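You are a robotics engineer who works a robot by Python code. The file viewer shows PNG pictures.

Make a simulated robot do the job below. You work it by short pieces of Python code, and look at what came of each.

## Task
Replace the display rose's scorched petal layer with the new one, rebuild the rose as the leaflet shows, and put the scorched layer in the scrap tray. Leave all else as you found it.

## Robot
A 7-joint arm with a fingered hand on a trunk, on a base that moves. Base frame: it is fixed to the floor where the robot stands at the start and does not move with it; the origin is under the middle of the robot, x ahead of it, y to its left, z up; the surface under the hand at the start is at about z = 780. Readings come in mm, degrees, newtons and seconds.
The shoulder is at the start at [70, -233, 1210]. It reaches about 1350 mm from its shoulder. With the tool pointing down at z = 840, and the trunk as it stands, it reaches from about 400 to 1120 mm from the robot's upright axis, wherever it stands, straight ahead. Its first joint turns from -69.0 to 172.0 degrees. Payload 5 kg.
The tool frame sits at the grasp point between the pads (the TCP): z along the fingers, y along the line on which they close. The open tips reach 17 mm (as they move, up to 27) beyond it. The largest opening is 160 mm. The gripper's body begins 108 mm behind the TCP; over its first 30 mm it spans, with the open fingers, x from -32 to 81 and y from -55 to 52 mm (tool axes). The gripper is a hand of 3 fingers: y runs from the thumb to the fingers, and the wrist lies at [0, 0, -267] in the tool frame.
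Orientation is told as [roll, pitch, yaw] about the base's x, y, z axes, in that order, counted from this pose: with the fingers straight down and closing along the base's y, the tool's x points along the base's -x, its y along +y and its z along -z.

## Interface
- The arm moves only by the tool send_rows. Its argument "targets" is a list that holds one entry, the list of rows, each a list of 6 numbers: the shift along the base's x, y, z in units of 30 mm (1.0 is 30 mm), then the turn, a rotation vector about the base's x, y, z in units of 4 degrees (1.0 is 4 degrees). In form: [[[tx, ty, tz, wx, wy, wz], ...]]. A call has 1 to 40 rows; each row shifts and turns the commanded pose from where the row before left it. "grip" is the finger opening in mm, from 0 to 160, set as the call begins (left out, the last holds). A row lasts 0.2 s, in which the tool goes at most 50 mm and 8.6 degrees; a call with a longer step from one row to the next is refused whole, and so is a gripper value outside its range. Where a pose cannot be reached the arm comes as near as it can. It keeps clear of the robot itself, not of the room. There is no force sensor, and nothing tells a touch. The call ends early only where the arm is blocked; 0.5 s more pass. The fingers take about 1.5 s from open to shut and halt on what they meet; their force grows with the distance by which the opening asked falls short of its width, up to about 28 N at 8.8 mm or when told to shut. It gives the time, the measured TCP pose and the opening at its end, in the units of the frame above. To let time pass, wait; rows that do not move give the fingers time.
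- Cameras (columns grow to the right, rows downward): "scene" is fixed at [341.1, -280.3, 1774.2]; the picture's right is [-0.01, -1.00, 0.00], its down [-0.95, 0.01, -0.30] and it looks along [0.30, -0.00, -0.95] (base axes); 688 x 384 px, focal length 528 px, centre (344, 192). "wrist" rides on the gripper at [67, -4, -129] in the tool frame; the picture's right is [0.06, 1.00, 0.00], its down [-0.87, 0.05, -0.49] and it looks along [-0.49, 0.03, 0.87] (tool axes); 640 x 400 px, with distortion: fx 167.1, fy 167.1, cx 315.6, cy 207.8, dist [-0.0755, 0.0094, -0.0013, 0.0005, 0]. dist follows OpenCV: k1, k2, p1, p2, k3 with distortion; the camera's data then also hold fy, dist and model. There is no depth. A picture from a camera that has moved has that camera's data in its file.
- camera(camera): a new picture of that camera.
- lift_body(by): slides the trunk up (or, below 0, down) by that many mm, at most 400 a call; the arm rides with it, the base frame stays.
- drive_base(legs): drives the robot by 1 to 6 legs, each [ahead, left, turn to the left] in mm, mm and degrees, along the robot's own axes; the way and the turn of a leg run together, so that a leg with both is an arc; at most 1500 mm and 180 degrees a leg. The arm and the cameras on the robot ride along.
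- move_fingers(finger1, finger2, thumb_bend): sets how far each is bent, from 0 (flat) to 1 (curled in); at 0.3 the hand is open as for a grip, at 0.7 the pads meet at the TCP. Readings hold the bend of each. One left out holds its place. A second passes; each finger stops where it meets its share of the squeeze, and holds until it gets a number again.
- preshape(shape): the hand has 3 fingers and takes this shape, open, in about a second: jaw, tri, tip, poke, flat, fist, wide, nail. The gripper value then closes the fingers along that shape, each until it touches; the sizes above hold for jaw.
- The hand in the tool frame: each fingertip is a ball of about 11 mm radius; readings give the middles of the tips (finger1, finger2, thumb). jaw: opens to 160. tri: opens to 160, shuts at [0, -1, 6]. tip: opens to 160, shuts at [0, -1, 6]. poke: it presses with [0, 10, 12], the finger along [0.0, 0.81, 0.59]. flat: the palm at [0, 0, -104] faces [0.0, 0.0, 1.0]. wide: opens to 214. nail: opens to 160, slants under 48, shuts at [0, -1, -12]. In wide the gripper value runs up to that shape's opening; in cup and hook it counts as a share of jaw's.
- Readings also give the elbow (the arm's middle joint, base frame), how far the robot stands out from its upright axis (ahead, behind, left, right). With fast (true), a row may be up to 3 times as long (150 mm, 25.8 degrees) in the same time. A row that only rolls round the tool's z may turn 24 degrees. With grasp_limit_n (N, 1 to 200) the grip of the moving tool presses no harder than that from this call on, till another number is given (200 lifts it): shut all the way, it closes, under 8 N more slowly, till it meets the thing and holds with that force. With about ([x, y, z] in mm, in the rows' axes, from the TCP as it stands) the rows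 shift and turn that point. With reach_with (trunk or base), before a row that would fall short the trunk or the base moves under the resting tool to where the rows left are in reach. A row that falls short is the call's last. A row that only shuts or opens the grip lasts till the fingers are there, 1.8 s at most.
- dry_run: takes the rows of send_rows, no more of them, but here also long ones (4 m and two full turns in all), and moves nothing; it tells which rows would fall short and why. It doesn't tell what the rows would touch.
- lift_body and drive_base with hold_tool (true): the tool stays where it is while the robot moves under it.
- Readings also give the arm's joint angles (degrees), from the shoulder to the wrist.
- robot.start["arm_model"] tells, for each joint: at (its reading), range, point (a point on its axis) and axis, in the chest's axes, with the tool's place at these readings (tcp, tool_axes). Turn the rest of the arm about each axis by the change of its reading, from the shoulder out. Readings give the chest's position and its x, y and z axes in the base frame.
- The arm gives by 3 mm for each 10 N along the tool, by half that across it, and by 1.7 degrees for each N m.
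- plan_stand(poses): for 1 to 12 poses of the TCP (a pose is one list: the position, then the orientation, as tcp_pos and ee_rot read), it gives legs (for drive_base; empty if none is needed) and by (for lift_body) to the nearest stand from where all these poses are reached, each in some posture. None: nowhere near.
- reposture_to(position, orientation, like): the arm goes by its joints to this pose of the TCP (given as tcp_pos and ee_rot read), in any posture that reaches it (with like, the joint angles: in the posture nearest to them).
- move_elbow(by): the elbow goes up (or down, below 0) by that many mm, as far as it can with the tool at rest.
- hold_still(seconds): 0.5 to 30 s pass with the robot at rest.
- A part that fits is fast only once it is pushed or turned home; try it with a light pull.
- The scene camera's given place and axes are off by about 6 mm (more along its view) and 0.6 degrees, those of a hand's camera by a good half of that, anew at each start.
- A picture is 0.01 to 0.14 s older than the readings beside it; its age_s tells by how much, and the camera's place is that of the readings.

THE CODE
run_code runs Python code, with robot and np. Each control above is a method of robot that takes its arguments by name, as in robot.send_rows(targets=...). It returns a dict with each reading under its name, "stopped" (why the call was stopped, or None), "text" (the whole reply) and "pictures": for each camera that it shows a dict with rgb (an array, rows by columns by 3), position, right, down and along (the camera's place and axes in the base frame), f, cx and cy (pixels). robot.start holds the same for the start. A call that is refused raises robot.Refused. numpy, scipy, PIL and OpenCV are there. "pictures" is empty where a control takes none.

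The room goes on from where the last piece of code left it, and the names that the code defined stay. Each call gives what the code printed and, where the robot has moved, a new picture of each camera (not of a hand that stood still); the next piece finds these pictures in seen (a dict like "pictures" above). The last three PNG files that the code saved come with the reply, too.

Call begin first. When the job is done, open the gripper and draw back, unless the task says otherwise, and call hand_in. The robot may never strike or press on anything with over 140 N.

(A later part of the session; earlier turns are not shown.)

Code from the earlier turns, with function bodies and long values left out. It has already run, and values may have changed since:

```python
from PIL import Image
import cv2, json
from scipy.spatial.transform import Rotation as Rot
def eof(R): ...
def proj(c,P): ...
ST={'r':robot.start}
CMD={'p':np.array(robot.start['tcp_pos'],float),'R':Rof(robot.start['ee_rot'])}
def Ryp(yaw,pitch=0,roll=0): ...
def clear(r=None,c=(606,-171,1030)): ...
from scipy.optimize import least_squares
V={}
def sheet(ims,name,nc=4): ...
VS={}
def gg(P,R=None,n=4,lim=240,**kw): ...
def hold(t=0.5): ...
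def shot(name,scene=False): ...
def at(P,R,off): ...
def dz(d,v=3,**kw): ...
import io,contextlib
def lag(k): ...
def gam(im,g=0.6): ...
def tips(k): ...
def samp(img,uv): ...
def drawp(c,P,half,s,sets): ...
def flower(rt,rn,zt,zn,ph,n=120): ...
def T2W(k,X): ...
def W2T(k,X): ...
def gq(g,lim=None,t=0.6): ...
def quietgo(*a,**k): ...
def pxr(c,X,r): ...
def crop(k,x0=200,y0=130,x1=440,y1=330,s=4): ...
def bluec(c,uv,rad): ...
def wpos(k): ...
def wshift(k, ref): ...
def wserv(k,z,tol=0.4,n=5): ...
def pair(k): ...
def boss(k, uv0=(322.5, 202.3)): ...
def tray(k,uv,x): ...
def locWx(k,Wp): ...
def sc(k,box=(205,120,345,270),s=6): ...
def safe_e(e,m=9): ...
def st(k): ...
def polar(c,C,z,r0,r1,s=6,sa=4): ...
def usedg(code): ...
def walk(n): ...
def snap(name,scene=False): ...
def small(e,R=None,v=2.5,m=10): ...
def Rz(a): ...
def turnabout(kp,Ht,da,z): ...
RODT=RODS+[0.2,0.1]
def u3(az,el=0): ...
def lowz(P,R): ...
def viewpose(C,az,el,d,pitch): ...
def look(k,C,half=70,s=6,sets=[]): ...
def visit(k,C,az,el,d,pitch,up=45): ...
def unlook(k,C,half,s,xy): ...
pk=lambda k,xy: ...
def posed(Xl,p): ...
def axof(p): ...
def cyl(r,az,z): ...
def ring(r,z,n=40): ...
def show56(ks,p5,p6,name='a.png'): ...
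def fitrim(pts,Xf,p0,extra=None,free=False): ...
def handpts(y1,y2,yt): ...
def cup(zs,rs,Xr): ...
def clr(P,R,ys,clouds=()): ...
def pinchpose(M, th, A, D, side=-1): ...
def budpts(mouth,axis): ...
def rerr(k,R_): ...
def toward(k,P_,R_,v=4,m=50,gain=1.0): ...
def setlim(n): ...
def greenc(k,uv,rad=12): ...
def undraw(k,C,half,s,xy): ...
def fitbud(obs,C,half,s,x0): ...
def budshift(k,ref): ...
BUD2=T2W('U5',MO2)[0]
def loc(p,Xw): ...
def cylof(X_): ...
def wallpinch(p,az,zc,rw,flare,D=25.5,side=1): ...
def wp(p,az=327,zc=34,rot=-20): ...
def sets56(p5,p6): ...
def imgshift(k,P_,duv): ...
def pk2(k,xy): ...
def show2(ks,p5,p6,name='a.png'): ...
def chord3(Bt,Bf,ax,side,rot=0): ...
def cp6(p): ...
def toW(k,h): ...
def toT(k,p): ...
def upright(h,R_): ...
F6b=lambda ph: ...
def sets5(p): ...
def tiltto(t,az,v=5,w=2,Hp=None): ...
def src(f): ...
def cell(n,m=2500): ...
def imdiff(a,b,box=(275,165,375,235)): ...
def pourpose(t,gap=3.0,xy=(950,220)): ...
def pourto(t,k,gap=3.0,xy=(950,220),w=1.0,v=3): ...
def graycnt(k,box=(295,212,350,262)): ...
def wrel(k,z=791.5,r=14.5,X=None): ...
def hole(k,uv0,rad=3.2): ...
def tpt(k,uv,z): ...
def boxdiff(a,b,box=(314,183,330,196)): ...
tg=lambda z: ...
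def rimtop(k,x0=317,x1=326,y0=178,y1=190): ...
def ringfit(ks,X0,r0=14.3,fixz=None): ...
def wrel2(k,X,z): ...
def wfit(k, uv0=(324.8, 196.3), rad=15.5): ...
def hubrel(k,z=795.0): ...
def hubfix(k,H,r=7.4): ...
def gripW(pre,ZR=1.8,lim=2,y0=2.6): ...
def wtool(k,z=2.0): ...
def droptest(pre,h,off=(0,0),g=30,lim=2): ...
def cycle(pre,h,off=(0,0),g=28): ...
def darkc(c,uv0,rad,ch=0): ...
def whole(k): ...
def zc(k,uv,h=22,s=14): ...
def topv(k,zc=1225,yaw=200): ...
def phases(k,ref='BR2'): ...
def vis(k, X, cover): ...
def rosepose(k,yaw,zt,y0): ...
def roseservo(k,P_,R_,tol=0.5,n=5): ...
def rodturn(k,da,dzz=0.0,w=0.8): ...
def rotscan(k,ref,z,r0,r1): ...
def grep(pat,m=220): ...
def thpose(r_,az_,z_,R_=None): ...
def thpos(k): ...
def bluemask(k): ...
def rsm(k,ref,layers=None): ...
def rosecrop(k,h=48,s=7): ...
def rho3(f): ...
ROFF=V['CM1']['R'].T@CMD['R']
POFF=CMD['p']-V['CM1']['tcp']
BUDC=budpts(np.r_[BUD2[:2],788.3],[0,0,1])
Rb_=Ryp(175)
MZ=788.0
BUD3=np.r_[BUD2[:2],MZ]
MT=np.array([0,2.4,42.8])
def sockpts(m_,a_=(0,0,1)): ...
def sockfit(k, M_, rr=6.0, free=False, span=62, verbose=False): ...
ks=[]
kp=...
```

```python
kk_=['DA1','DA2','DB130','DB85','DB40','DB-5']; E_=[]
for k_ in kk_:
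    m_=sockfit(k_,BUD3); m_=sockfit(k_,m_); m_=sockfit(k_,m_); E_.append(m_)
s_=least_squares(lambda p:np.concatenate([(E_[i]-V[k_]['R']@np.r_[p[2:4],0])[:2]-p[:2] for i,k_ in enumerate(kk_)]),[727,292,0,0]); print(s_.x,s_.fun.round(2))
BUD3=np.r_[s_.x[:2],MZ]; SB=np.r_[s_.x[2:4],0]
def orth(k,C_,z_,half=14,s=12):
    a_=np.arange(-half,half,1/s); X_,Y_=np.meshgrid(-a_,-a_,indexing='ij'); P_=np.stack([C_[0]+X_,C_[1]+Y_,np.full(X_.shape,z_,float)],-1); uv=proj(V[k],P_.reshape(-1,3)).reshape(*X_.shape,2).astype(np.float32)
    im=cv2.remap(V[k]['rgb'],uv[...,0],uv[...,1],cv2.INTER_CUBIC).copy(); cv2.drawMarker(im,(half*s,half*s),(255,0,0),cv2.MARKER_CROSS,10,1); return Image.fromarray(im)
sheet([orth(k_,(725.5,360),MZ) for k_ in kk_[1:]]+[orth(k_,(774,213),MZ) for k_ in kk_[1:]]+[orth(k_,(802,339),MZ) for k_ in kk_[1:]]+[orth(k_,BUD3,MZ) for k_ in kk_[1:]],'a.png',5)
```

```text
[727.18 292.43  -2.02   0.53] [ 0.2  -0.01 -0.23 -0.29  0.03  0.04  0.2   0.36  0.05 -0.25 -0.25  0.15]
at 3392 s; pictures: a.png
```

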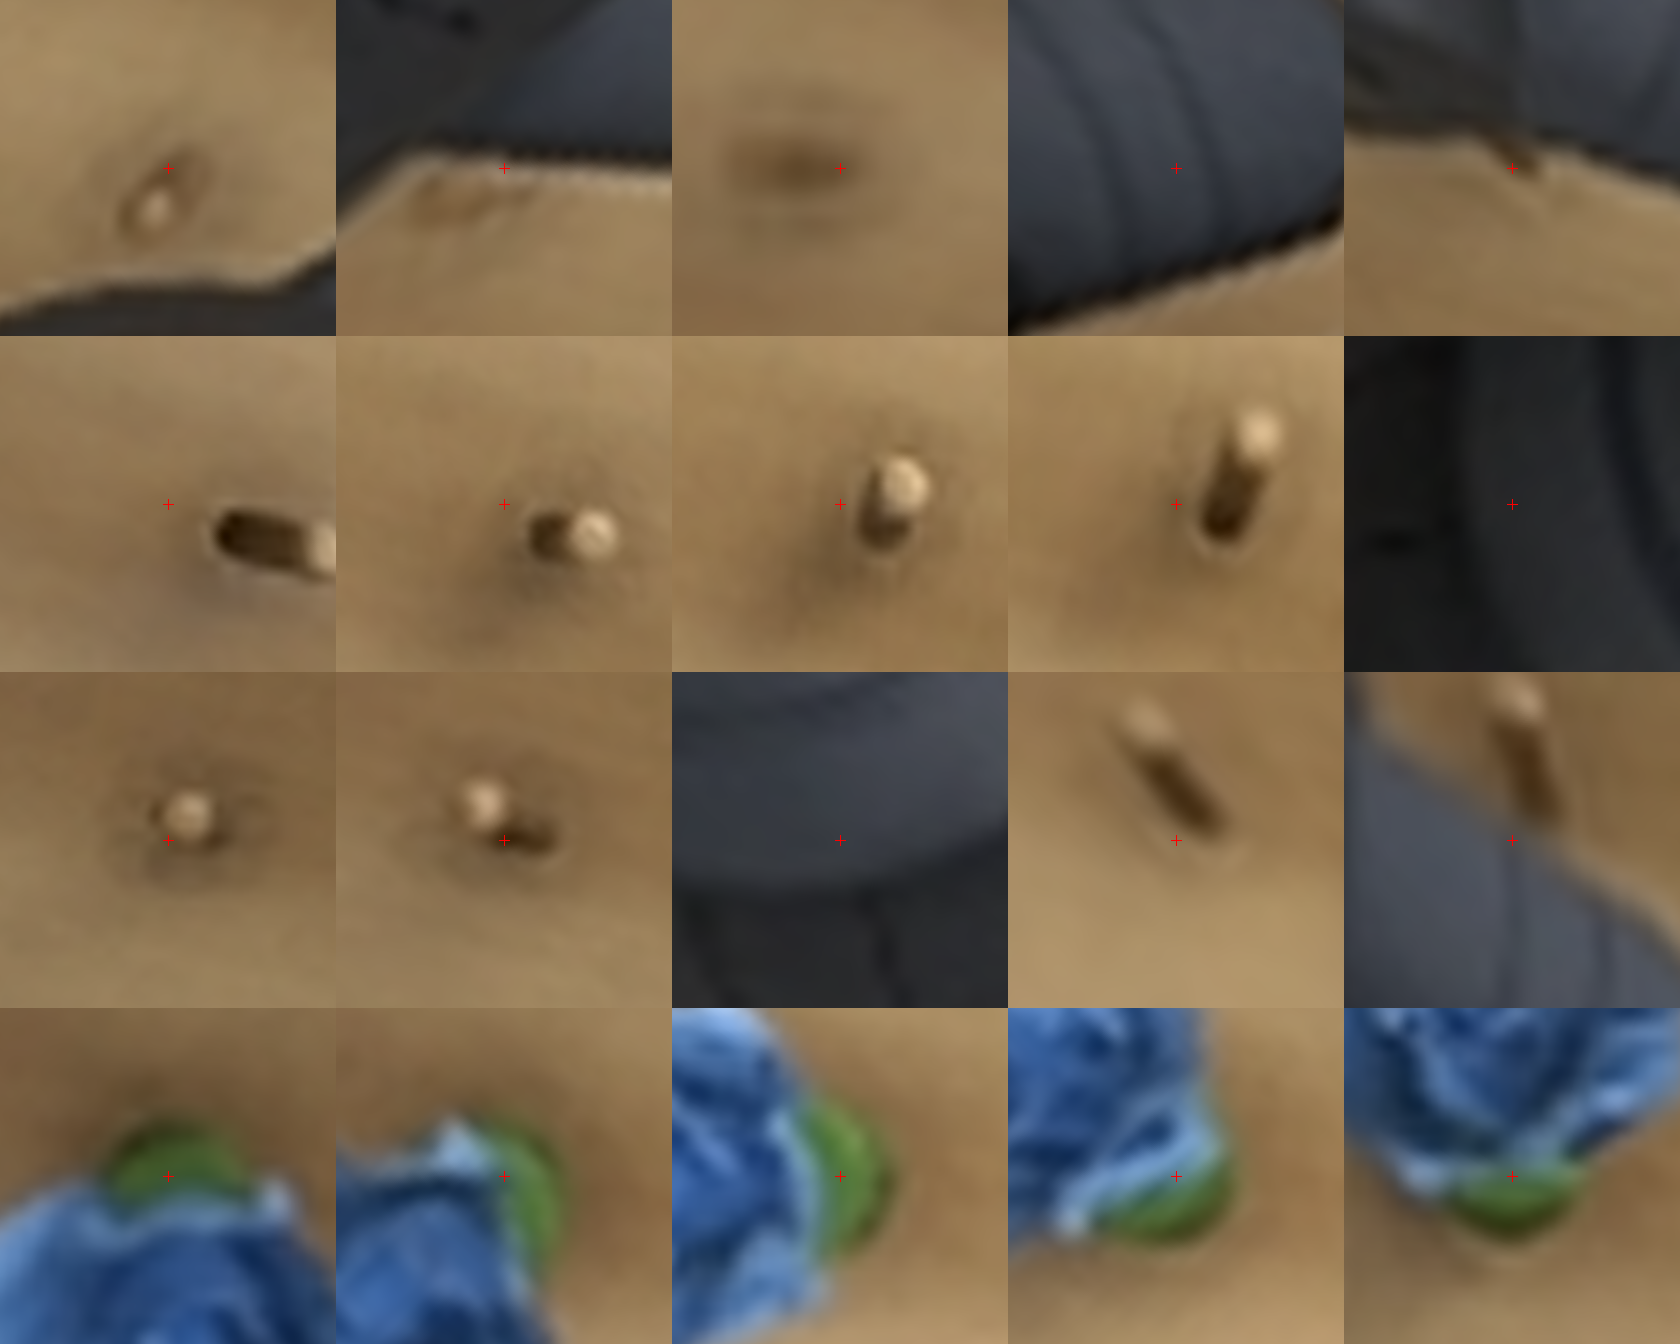

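```python
def socktool(k,M_):
    m_=sockfit(k,M_+V[k]['R']@SB); m_=sockfit(k,m_); m_=sockfit(k,m_); return W2T(k,m_)[0]-SB
for yw in (85,175):
    R_=Ryp(yw); quietgo(CMD['p']+at(BUD3,R_,MT)+[0,0,20]-V[kp]['tcp'],R_@V[kp]['R'].T@CMD['R'],v=8,w=7); kp='DC%d'%yw; shot(kp); print(yw,socktool(kp,BUD3),W2T(kp,BUD3)[0])
toward(kp,at(BUD3,Rb_,MT)+[0,0,8],Rb_,v=4,m=20); shot('DC1'); print(socktool('DC1',BUD3),W2T('DC1',BUD3)[0],rerr('DC1',Rb_))
gq(34,200)
toward('DC1',at(BUD3,Rb_,MT)+[0,0,1.5],Rb_,v=2,m=10)
for i in range(6):
    shot('DC2'); t_=socktool('DC2',BUD3); print(t_,W2T('DC2',BUD3)[0],rerr('DC2',Rb_)); e_=t_-MT
    if np.abs(e_[:2]).max()<0.4 and abs(e_[2])<0.6: break
    if i<5: quietgo(CMD['p']+V['DC2']['R']@e_*0.8,Rb_@V['DC2']['R'].T@CMD['R'] if i==0 else None,v=1.5)
print(ST['r']['fingertips'])
gam(crop('DC2',280,160,370,235,11),0.8).save('a.png')
```

```text
85 [ 0.2   4.01 61.83] [-0.15  3.75 61.83]
175 [ 1.38  2.19 63.01] [ 0.53  2.22 63.01]
[ 0.74  2.13 51.16] [ 0.88  2.47 51.16] [-0.05  0.08  0.01]
[ 0.13  2.45 44.2 ] [ 0.5   1.86 44.2 ] [-0.04  0.1   0.05]
[ 0.07  2.51 44.2 ] [ 0.5   1.86 44.2 ] [-0.04  0.1   0.05]
[-1.11  3.11 42.58] [-0.02  2.33 42.58] [0.   0.05 0.05]
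[-0.04  2.13 42.05] [ 0.62  2.52 42.05] [-0.02  0.09  0.06]
[ 0.14  2.7  42.34] [ 0.66  2.21 42.34] [-0.04  0.11  0.  ]
[[14.6, 27.6, 5.5], [-14.8, 27.7, 6.0], [0.2, -28.6, 5.6]]
at 3408 s; pictures: scene, wrist, a.png
```

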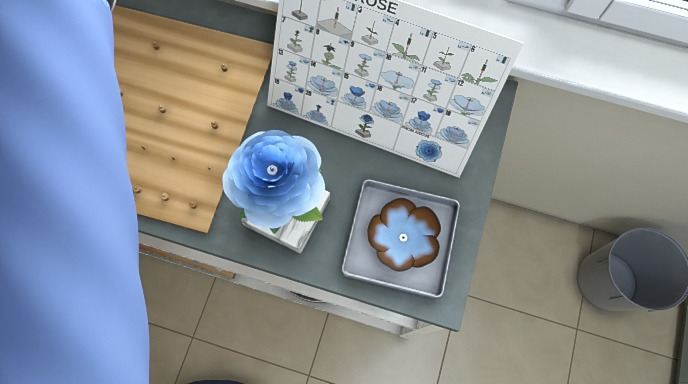

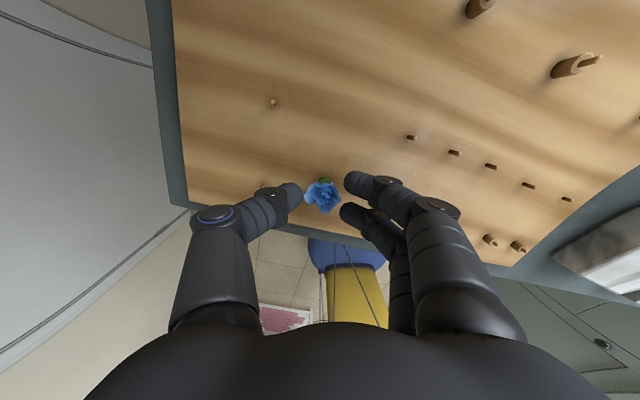

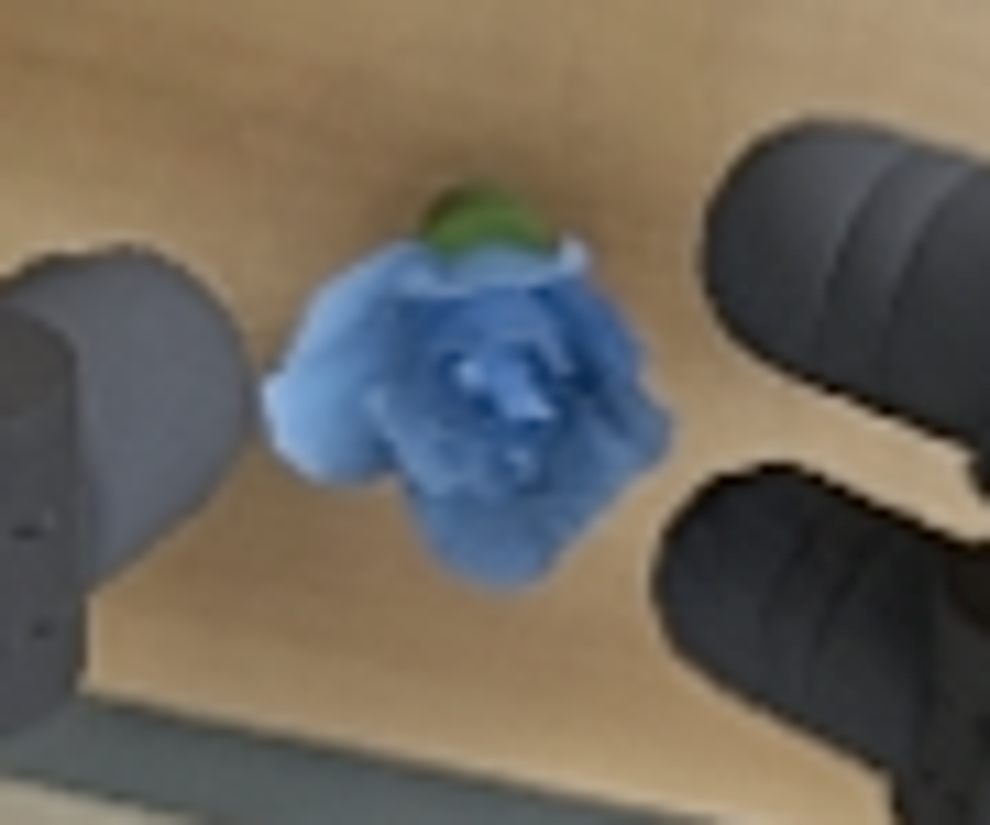

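```python
def pshift(k,ref,box,ch='lum',sr=4):
    x0,y0,x1,y1=box
    def im(k_):
        I=V[k_]['rgb'].astype(np.float32)+10
        return (np.log(I.sum(-1)) if ch=='lum' else np.log(I[...,1]/np.maximum(I[...,0],I[...,2])) if ch=='green' else np.log(I[...,2]/I[...,0])).astype(np.float32)
    up=lambda I: cv2.resize(np.ascontiguousarray(I),None,fx=10,fy=10,interpolation=cv2.INTER_CUBIC)
    m_=cv2.matchTemplate(up(im(k)[y0-sr:y1+sr,x0-sr:x1+sr]),up(im(ref)[y0:y1,x0:x1]),cv2.TM_CCOEFF_NORMED); _,mx,_,l_=cv2.minMaxLoc(m_); return np.round(np.r_[np.array(l_)/10-sr,mx],2)
BTOP=(318,187,334,205); BSOC=(316,174,333,186)
ims=[]
for g_ in (29,25,21.5,18,13):
    gq(g_,2,0.8); k_='DD%d'%g_; shot(k_); print(g_,ST['r']['opening'],rho3(ST['r']['fingertips']),'top',pshift(k_,'DC2',BTOP),'sock',pshift(k_,'DC2',BSOC,'green')); ims.append(gam(crop(k_,295,165,355,220,10),0.8))
    if np.abs(pshift(k_,'DC2',BTOP)[:2]).max()>2.5: break
print(ST['r']['fingertips']); sheet(ims,'a.png',3)
```

```text
29 28.0 [ 0.7  1.8 16.9] top [0.   0.   0.98] sock [-0.1  0.   1. ]
25 26.7 [-0.7  2.1 15.2] top [-0.1   0.    0.97] sock [-0.1  0.   1. ]
21.5 19.6 [ 0.7  2.5 12.9] top [ 0.7  -0.1   0.89] sock [0.2  0.   0.99]
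18 20.3 [ 1.   2.1 12.5] top [0.6  0.1  0.88] sock [0.1  0.1  0.99]
13 20.3 [ 1.   2.1 12.5] top [0.6  0.1  0.88] sock [0.1  0.1  0.99]
[[15.3, 20.7, 6.0], [-14.3, 19.9, 6.6], [-0.1, -22.4, 5.1]]
at 3419 s; pictures: scene, wrist, a.png
```

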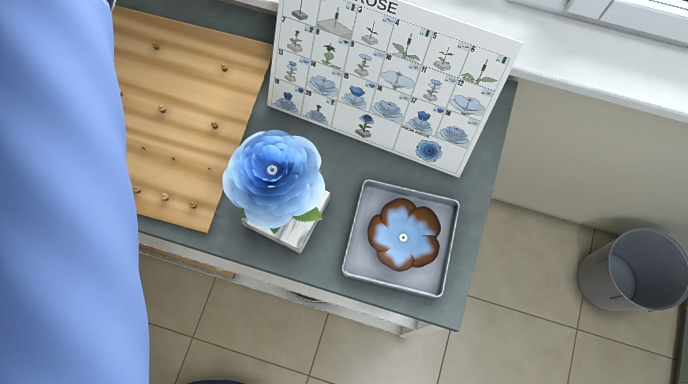

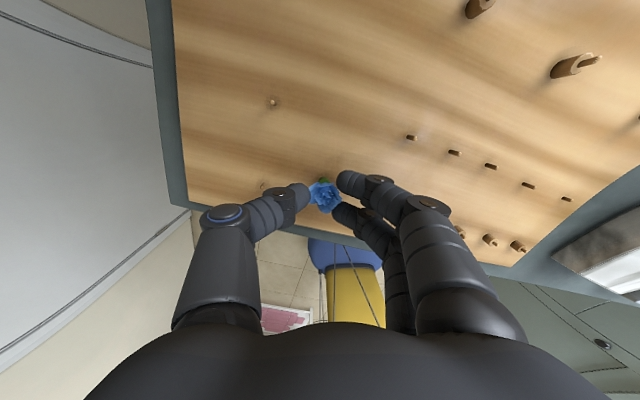

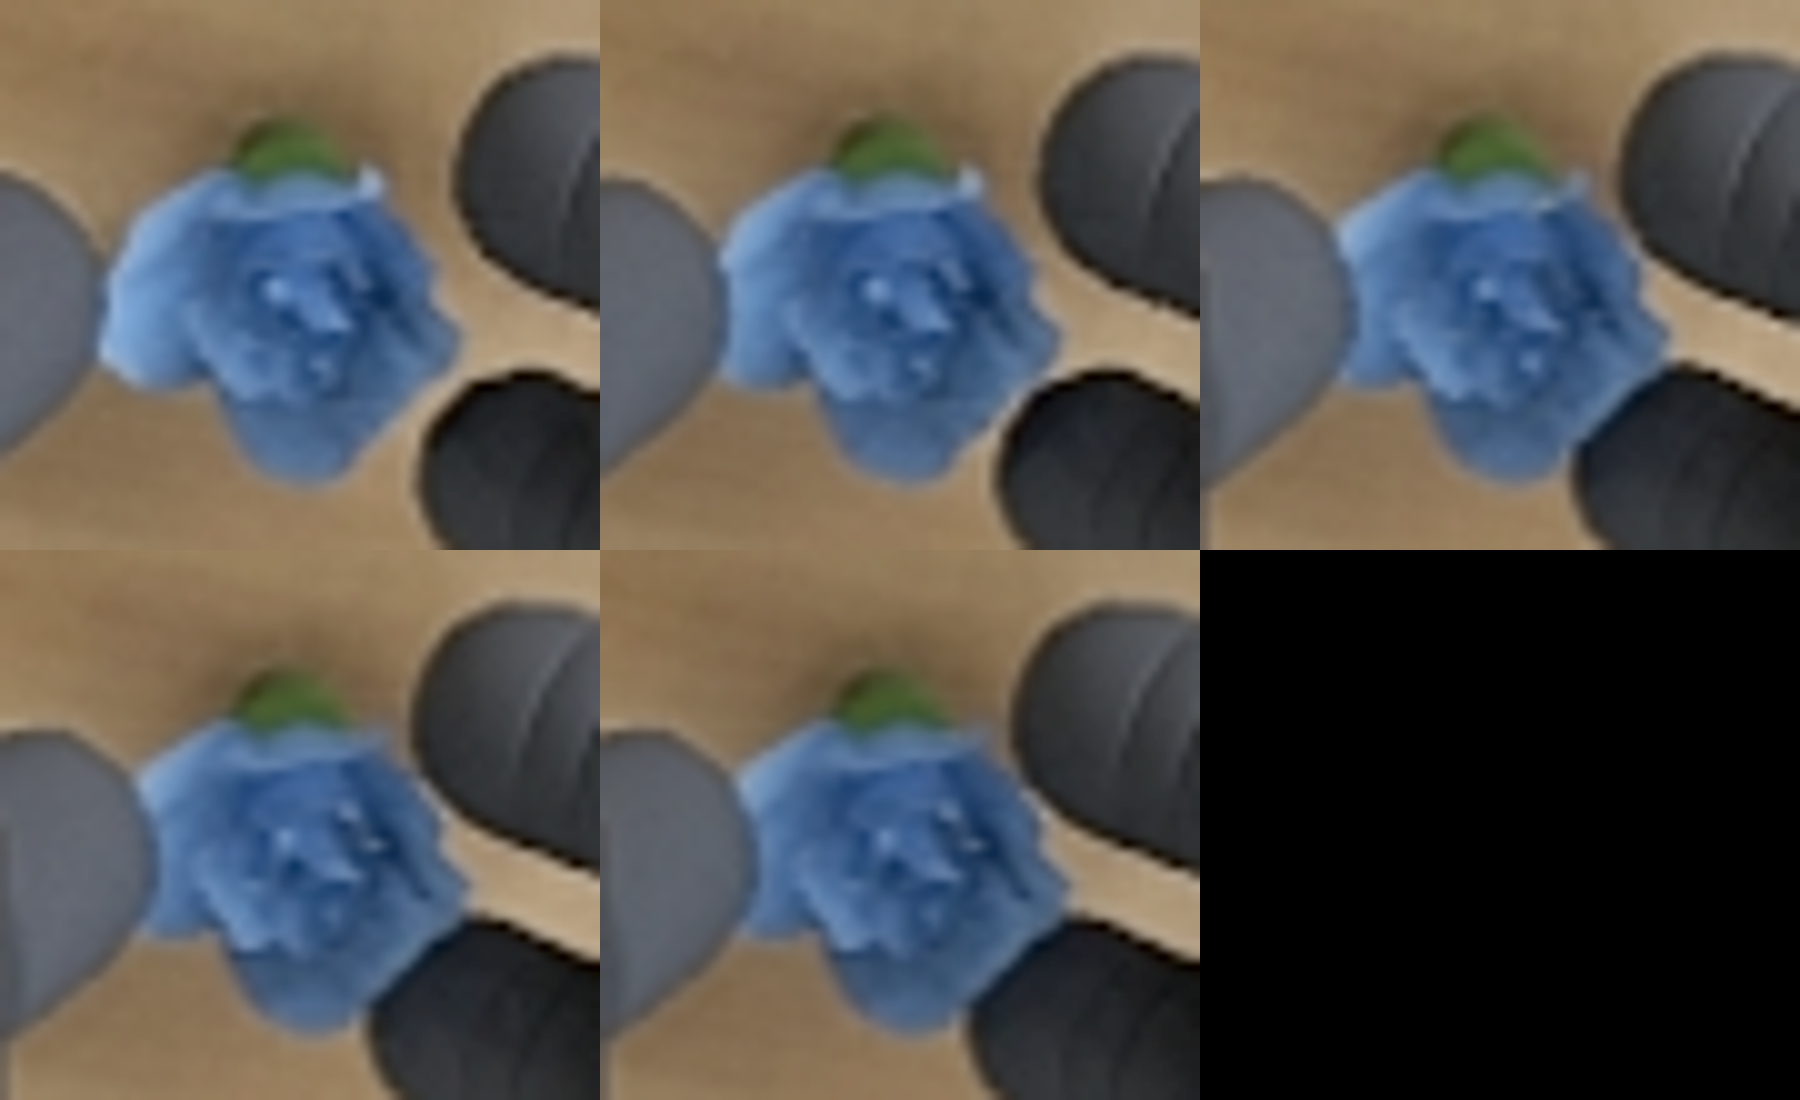

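```python
setlim(3); shot('DE0'); print(ST['r']['opening'],pshift('DE0','DD13',BTOP),pshift('DE0','DD13',BSOC,'green'))
small([0,0,5],v=2); shot('DE1'); print(ST['r']['opening'],pshift('DE1','DD13',BTOP),pshift('DE1','DD13',BSOC,'green'),V['DE1']['tcp']-V['DD13']['tcp'])
dz(15,v=5,quiet=True); hold(3); shot('DE2'); print(ST['r']['opening'],pshift('DE2','DD13',BTOP),pshift('DE2','DD13',BSOC,'green'),V['DE2']['tcp']-V['DD13']['tcp'])
sheet([gam(crop(k_,295,165,355,220,10),0.8) for k_ in ('DE0','DE1','DE2')],'a.png',3)
```

```text
20.5 [0.1  0.1  0.97] [0. 0. 1.]
20.5 [0.1  0.1  0.96] [ 0.  -0.1  1. ] [-0.79 -0.34  5.27]
  ERR [ 5.87 -3.65 -2.99]
20.5 [0.1  0.1  0.96] [ 0.   -0.1   0.99] [-0.77 -0.51 20.56]
at 3426 s; pictures: scene, wrist, a.png
```

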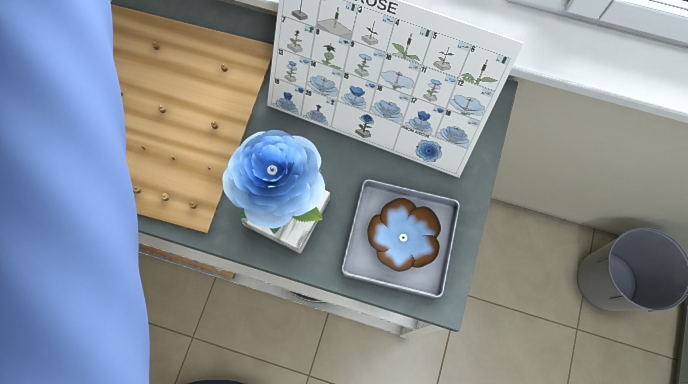

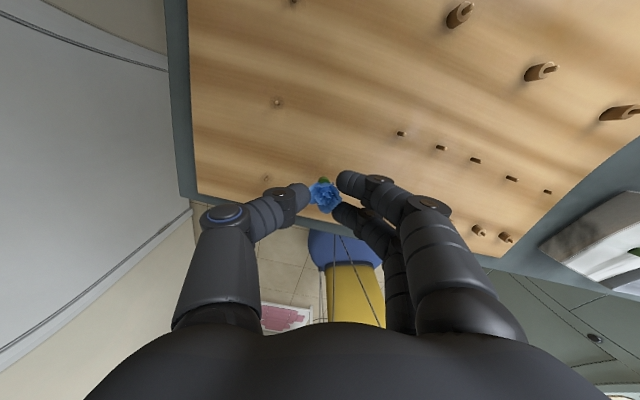

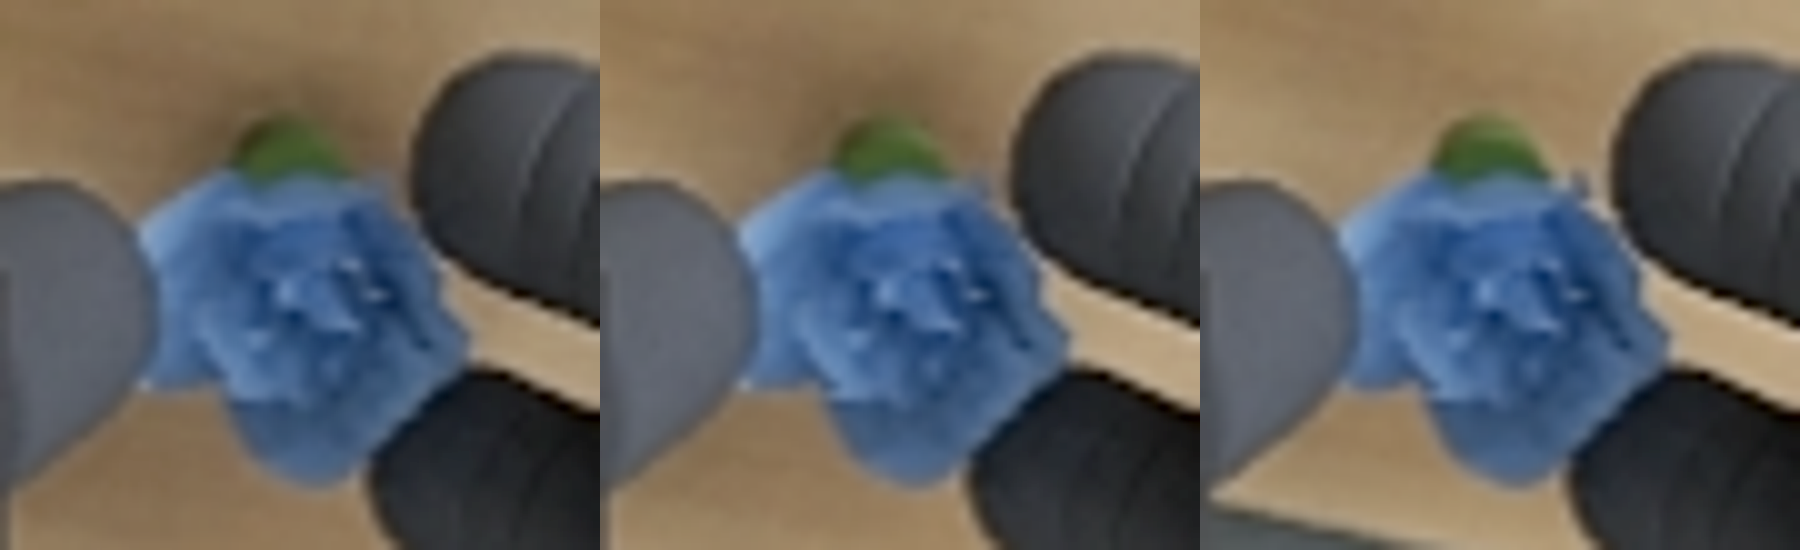

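```python
MH=np.array([0.3,2.9,42.3]); Rr_=Ryp(197); ROFF=V['DE2']['R'].T@CMD['R']; POFF=CMD['p']-V['DE2']['tcp']
def mouthpose(z_,dxy_=(0,0)): return at(np.r_[RODT+np.array(dxy_),z_],Rr_,MH)
with contextlib.redirect_stdout(io.StringIO()):
    gg(np.r_[735,275,1000],Ryp(185)@ROFF,n=3,v=18); gg(np.r_[740,70,1150],Rr_@ROFF,n=4,v=22)
shot('DF0'); print(pshift('DF0','DE2',BTOP),pshift('DF0','DE2',BSOC,'green'),ST['r']['opening'])
with contextlib.redirect_stdout(io.StringIO()):
    gg(mouthpose(1095)+CMD['p']-V['DF0']['tcp'],None,n=4,v=18)
shot('DF1',True); lag('DF1'); print(T2W('DF1',MH)[0]-np.r_[RODT,0],rerr('DF1',Rr_),pshift('DF1','DE2',BTOP),pshift('DF1','DE2',BSOC,'green'))
toward('DF1',mouthpose(1072),Rr_,v=5,m=35); shot('DF2',True); lag('DF2'); print(T2W('DF2',MH)[0]-np.r_[RODT,0],rerr('DF2',Rr_))
def budview(k,h=26,s=15):
    M_=T2W(k,MH)[0]; rodp=np.array([np.r_[RODT,z_] for z_ in (1025.7,1034.3)]); hubr=ring(7.4,1025.7,24)+np.r_[RODT,0]
    return [gam(drawp(c_,M_+[0,0,8],hh,ss,[(sockpts(M_)[:24],(255,0,0)),(rodp,(255,255,0)),(hubr,(255,255,0))]),0.85) for c_,hh,ss in ((V[k],h,s),(VS[k],h,s))]
sheet(budview('DF2',30,13),'a.png',2)
```

```text
[0.1  0.   0.87] [ 0.2  -0.1   0.98] 20.9
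[  -0.79    1.4  1094.16] [ 0.18 -0.12 -0.14] [0.2 0.  0.9] [0.   0.   0.83]
[   0.61    1.72 1072.13] [-0.28 -0.2  -0.16]
at 3444 s; pictures: scene, wrist, a.png
```

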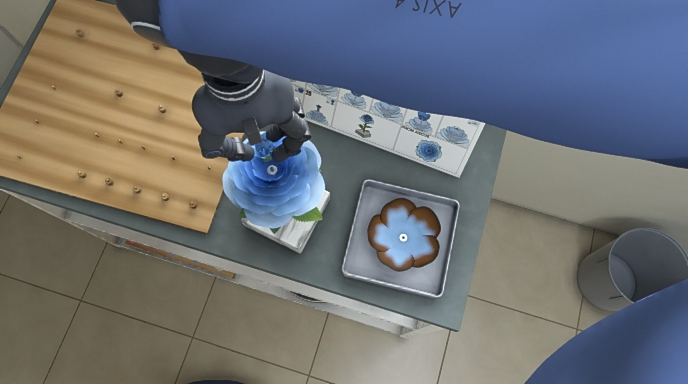

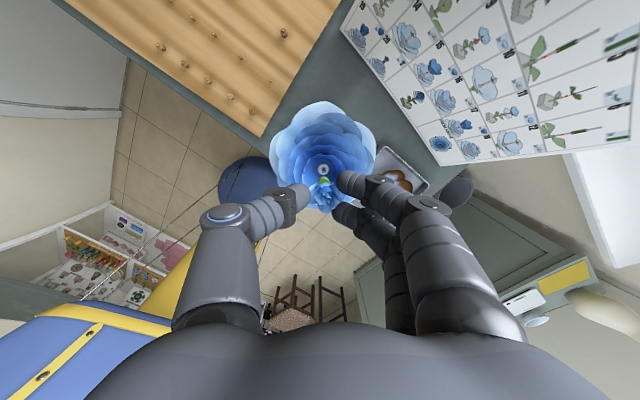

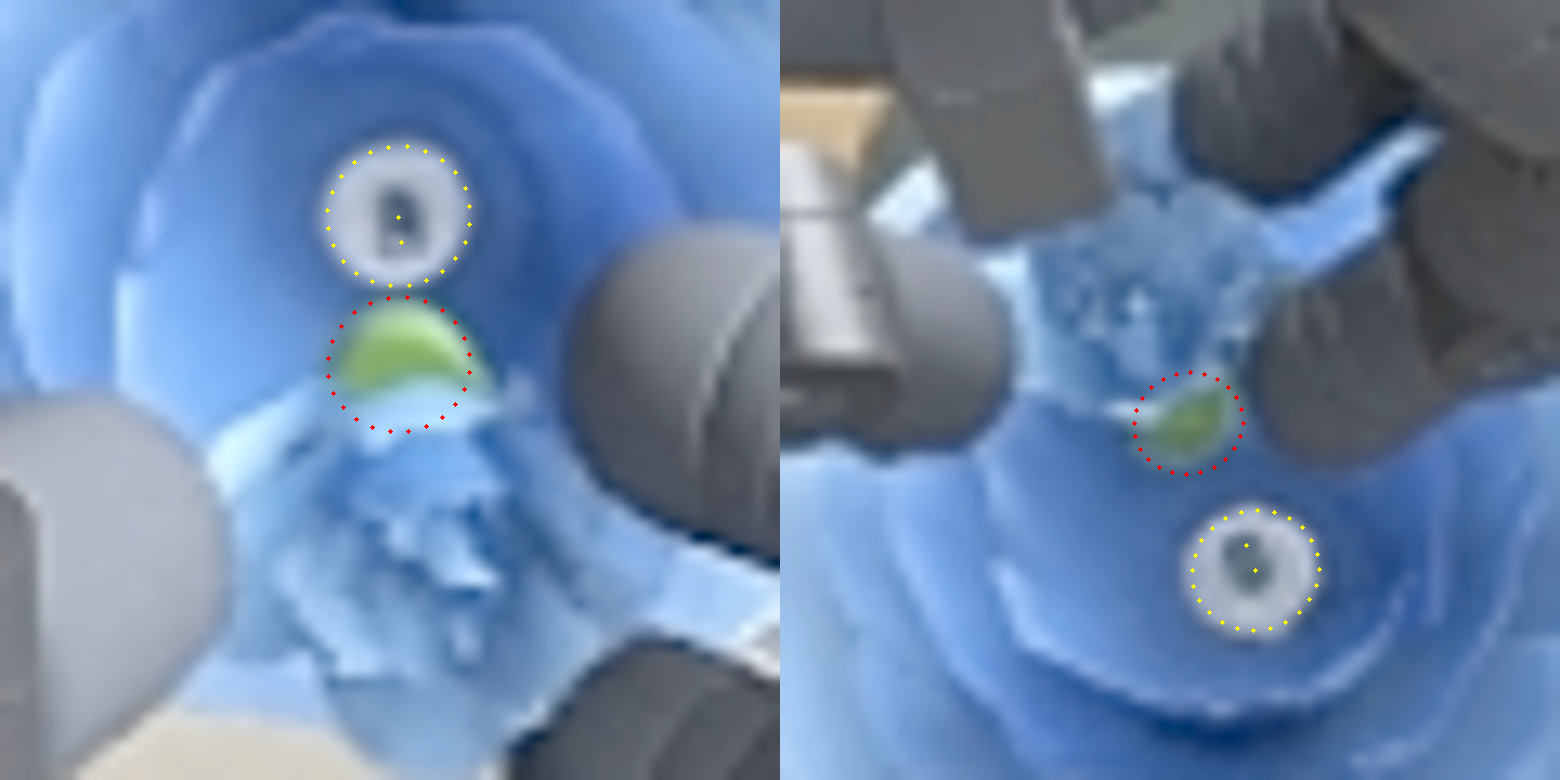

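```python
MH=np.array([0.4,3.05,42.3])
toward('DF2',mouthpose(1052),Rr_,v=4,m=25); shot('DG0',True); lag('DG0'); print(T2W('DG0',MH)[0]-np.r_[RODT,0],rerr('DG0',Rr_))
toward('DG0',mouthpose(1041),Rr_,v=3,m=15); shot('DG1',True); lag('DG1'); print(T2W('DG1',MH)[0]-np.r_[RODT,0],rerr('DG1',Rr_))
roseservo('DG2',mouthpose(1038),Rr_,tol=0.45,n=6); print(T2W('DG2',MH)[0]-np.r_[RODT,0],pshift('DG2','DF2',BTOP),pshift('DG2','DF2',BSOC,'green'),tips('DG2'))
sheet(budview('DG0',20,16)+budview('DG2',20,16),'a.png',2)
```

```text
[   0.64   -0.56 1052.15] [ 0.1   0.14 -0.16]
[  -0.11   -0.69 1041.35] [0.08 0.08 0.35]
DG2 err [-0.59 -0.19 -0.23] it 5 [0.08 0.09 0.34]
[   0.64    0.12 1038.23] [0.   0.   0.99] [-0.1  -0.3   0.94] [(24.0, 329, 1074.6), (22.1, 248, 1074.0), (25.3, 105, 1075.4)]
at 3455 s; pictures: scene, wrist, a.png
```

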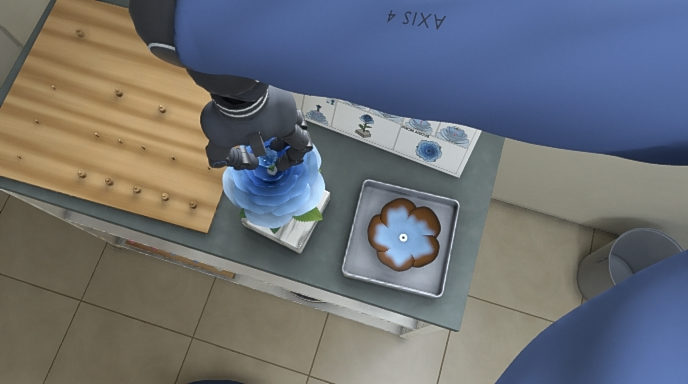

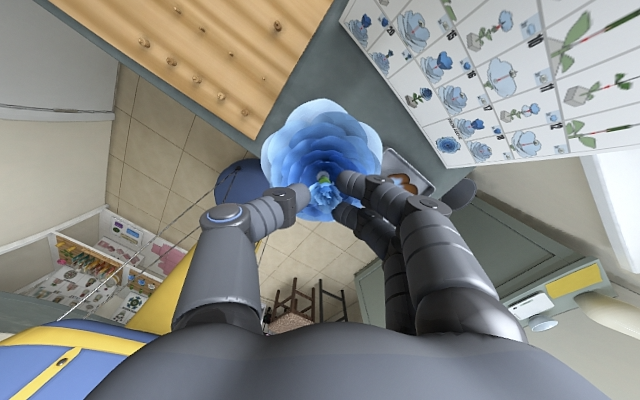

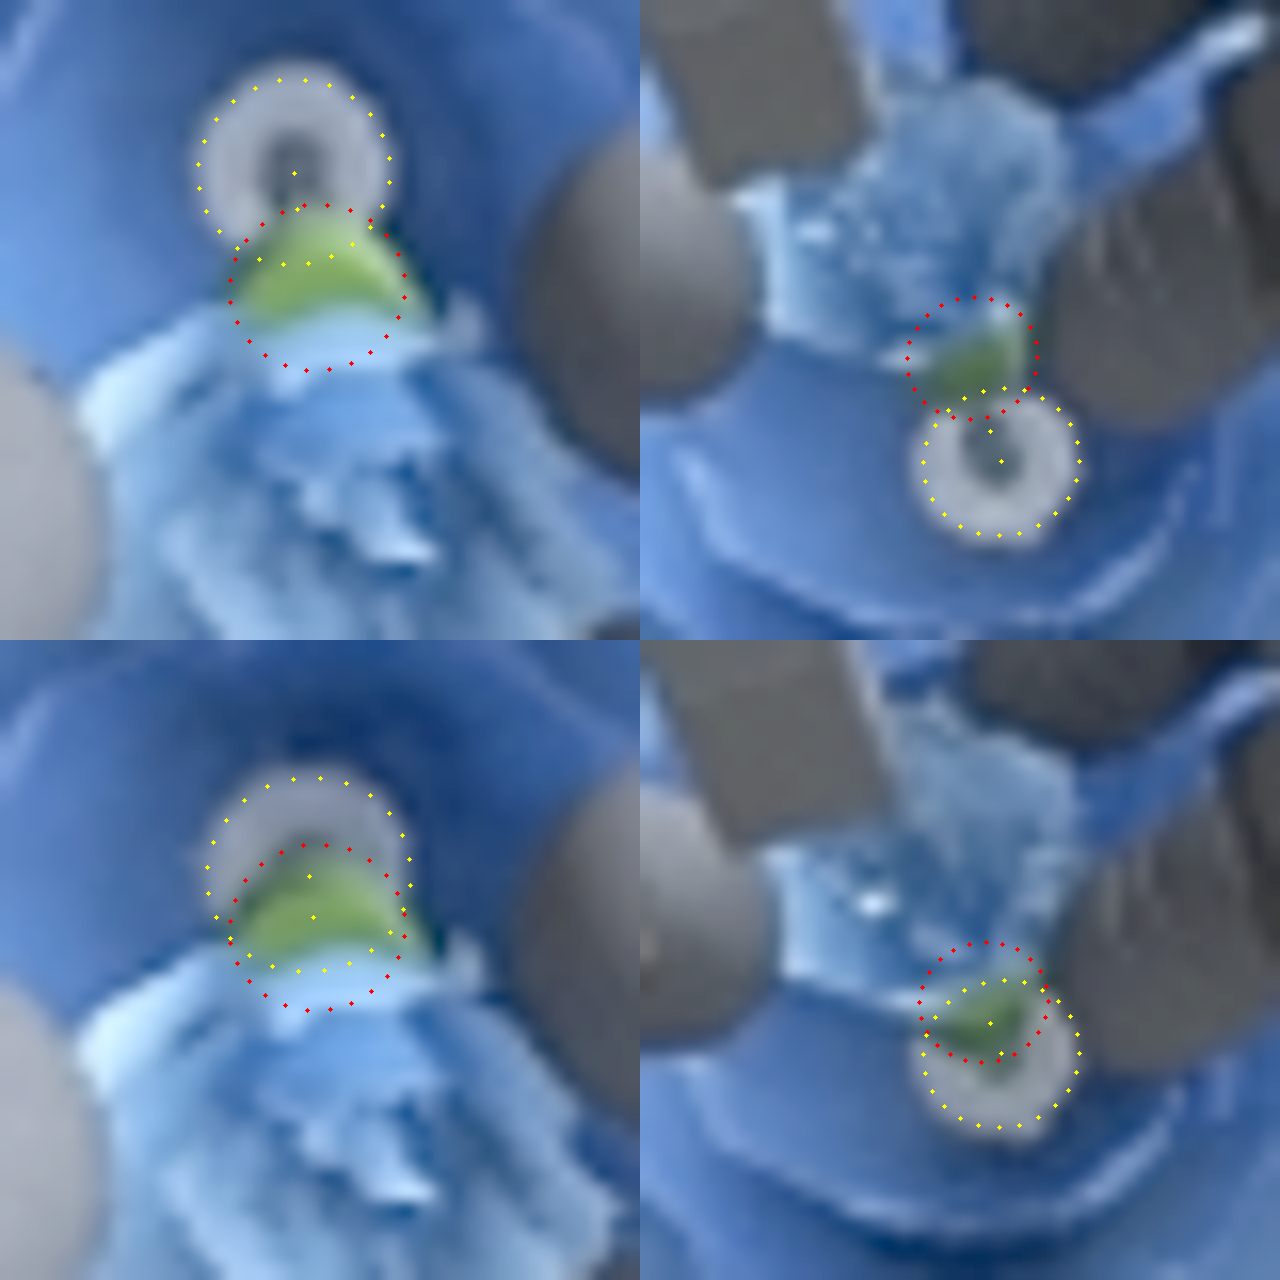

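```python
X6s=flower(27,25,43,36,70.8)+np.r_[RODT,1017.8]; X5s=flower(36.5,33,48,38,29.5)+np.r_[RODT,1007.7]; X4s=flower(47,43,49,38,68)+np.r_[RODT,997.3]
LAY=[(X6s,np.r_[RODT,1017.8]),(X5s,np.r_[RODT,1007.7]),(X4s,np.r_[RODT,997.3])]
def bstat(k,ref='DG2'):
    t_=pshift(k,ref,BTOP); s_=pshift(k,ref,(317,177,332,186),'green'); m_=T2W(k,MH)[0]-np.r_[RODT,0]
    print(k,'mouth',m_.round(1),'lagz %.1f'%((V[k]['tcp'][2]-V[k]['cmd'][2])-(V[ref]['tcp'][2]-V[ref]['cmd'][2])),'top',t_,'sock',s_,ST['r']['opening'],rsm(k,ref)); return t_,s_,m_
kp='DG2'
for i,z_ in enumerate((1036,1034,1032,1030.3)):
    toward(kp,mouthpose(z_),Rr_,v=1,m=4,gain=0.9); kp='DH%d'%i; shot(kp,True); lag(kp); t_,s_,m_=bstat(kp)
    if np.abs(t_[:2]).max()>0.45 or np.abs(s_[:2]).max()>0.9: break
sheet(budview('DG2',20,16)+budview(kp,20,16),'a.png',2)
```

```text
DH0 mouth [  -0.4    0.6 1036.4] lagz 0.2 top [0.   0.   0.99] sock [0.2  0.   0.99] 20.9 [tilt 0.3 az 203 rot 0.0 n 44] [tilt 0.3 az 187 rot -0.4 n 60] [tilt 0.3 az 216 rot -0.2 n 47]
DH1 mouth [   0.3   -0.2 1034. ] lagz -0.0 top [0. 0. 1.] sock [ 0.  -0.1  1. ] 20.9 [tilt 0.7 az 163 rot 1.1 n 39] [tilt 0.2 az 81 rot -0.9 n 59] [tilt 0.2 az 54 rot -0.0 n 47]
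DH2 mouth [  -0.4   -0.5 1032.4] lagz 0.1 top [0.   0.1  0.98] sock [ 0.1  -0.3   0.99] 20.9 [tilt 1.0 az 185 rot 7.2 n 33] [tilt 0.1 az 156 rot -0.4 n 60] [tilt 0.1 az 3 rot -0.2 n 47]
DH3 mouth [  -0.2    0.6 1030.7] lagz 0.3 top [0.1  0.2  0.96] sock [0.7  0.   0.98] 21.0 [tilt 1.1 az 55 rot 12.6 n 28] [tilt 0.2 az 106 rot -0.8 n 56] [tilt 0.2 az 76 rot -0.2 n 47]
at 3460 s; pictures: scene, wrist, a.png
```

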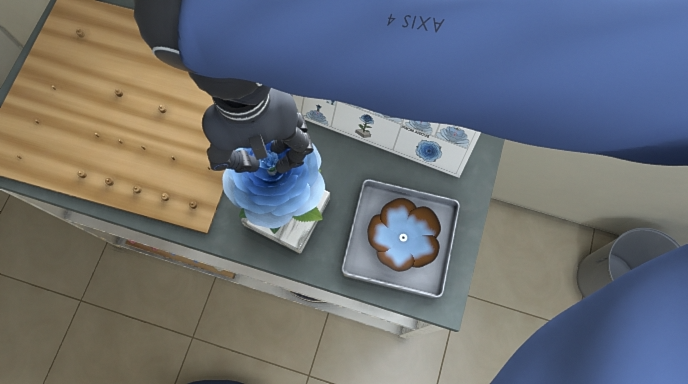

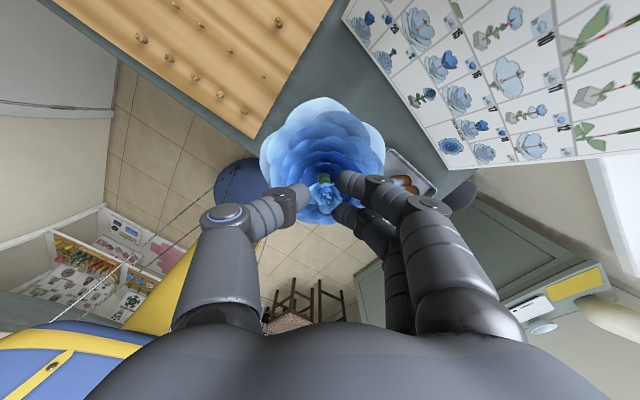

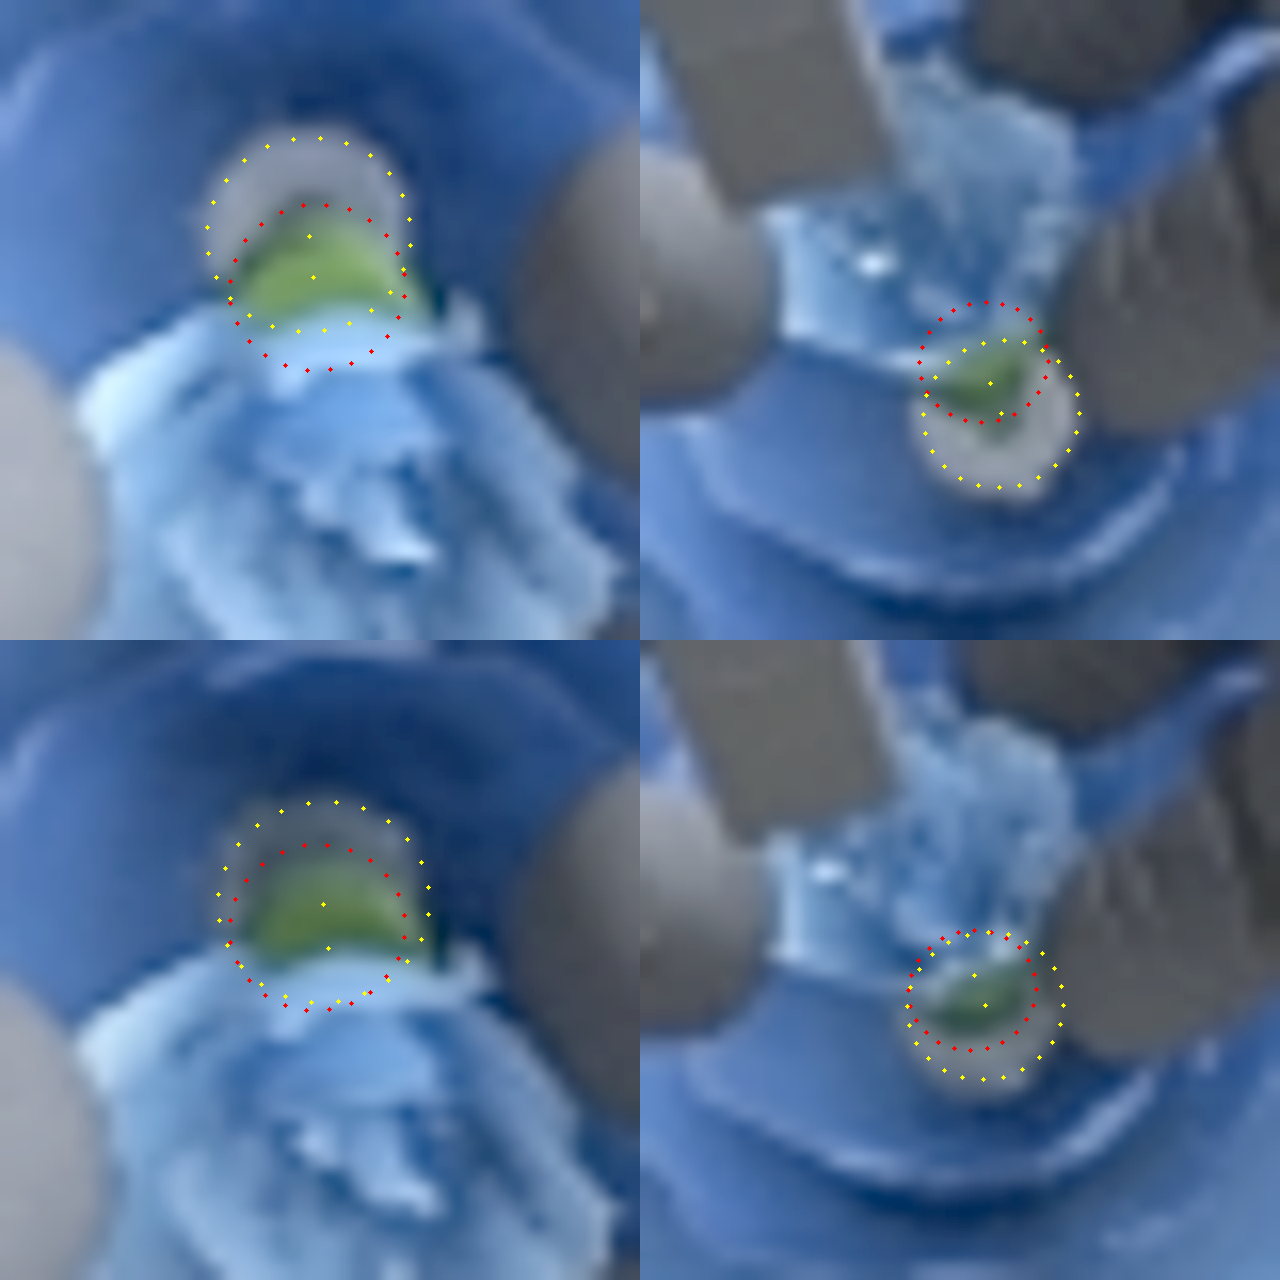

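```python
sheet([gam(rosecrop(k_,40,8),0.8) for k_ in ('DG2','DH1','DH3')]+[gam(drawp(VS[k_],np.r_[RODT,1050],32,10,[]),0.8) for k_ in ('DG2','DH1','DH3')],'a.png',3)
print(tips('DH1'),tips('DH2'),tips('DH3'))
```

```text
[(24.0, 328, 1070.3), (22.5, 248, 1069.8), (25.0, 106, 1071.2)] [(23.6, 327, 1068.6), (23.2, 247, 1068.2), (24.9, 108, 1069.6)] [(23.2, 329, 1067.0), (22.0, 246, 1066.5), (25.9, 107, 1067.9)]
at 3460 s; pictures: a.png
```

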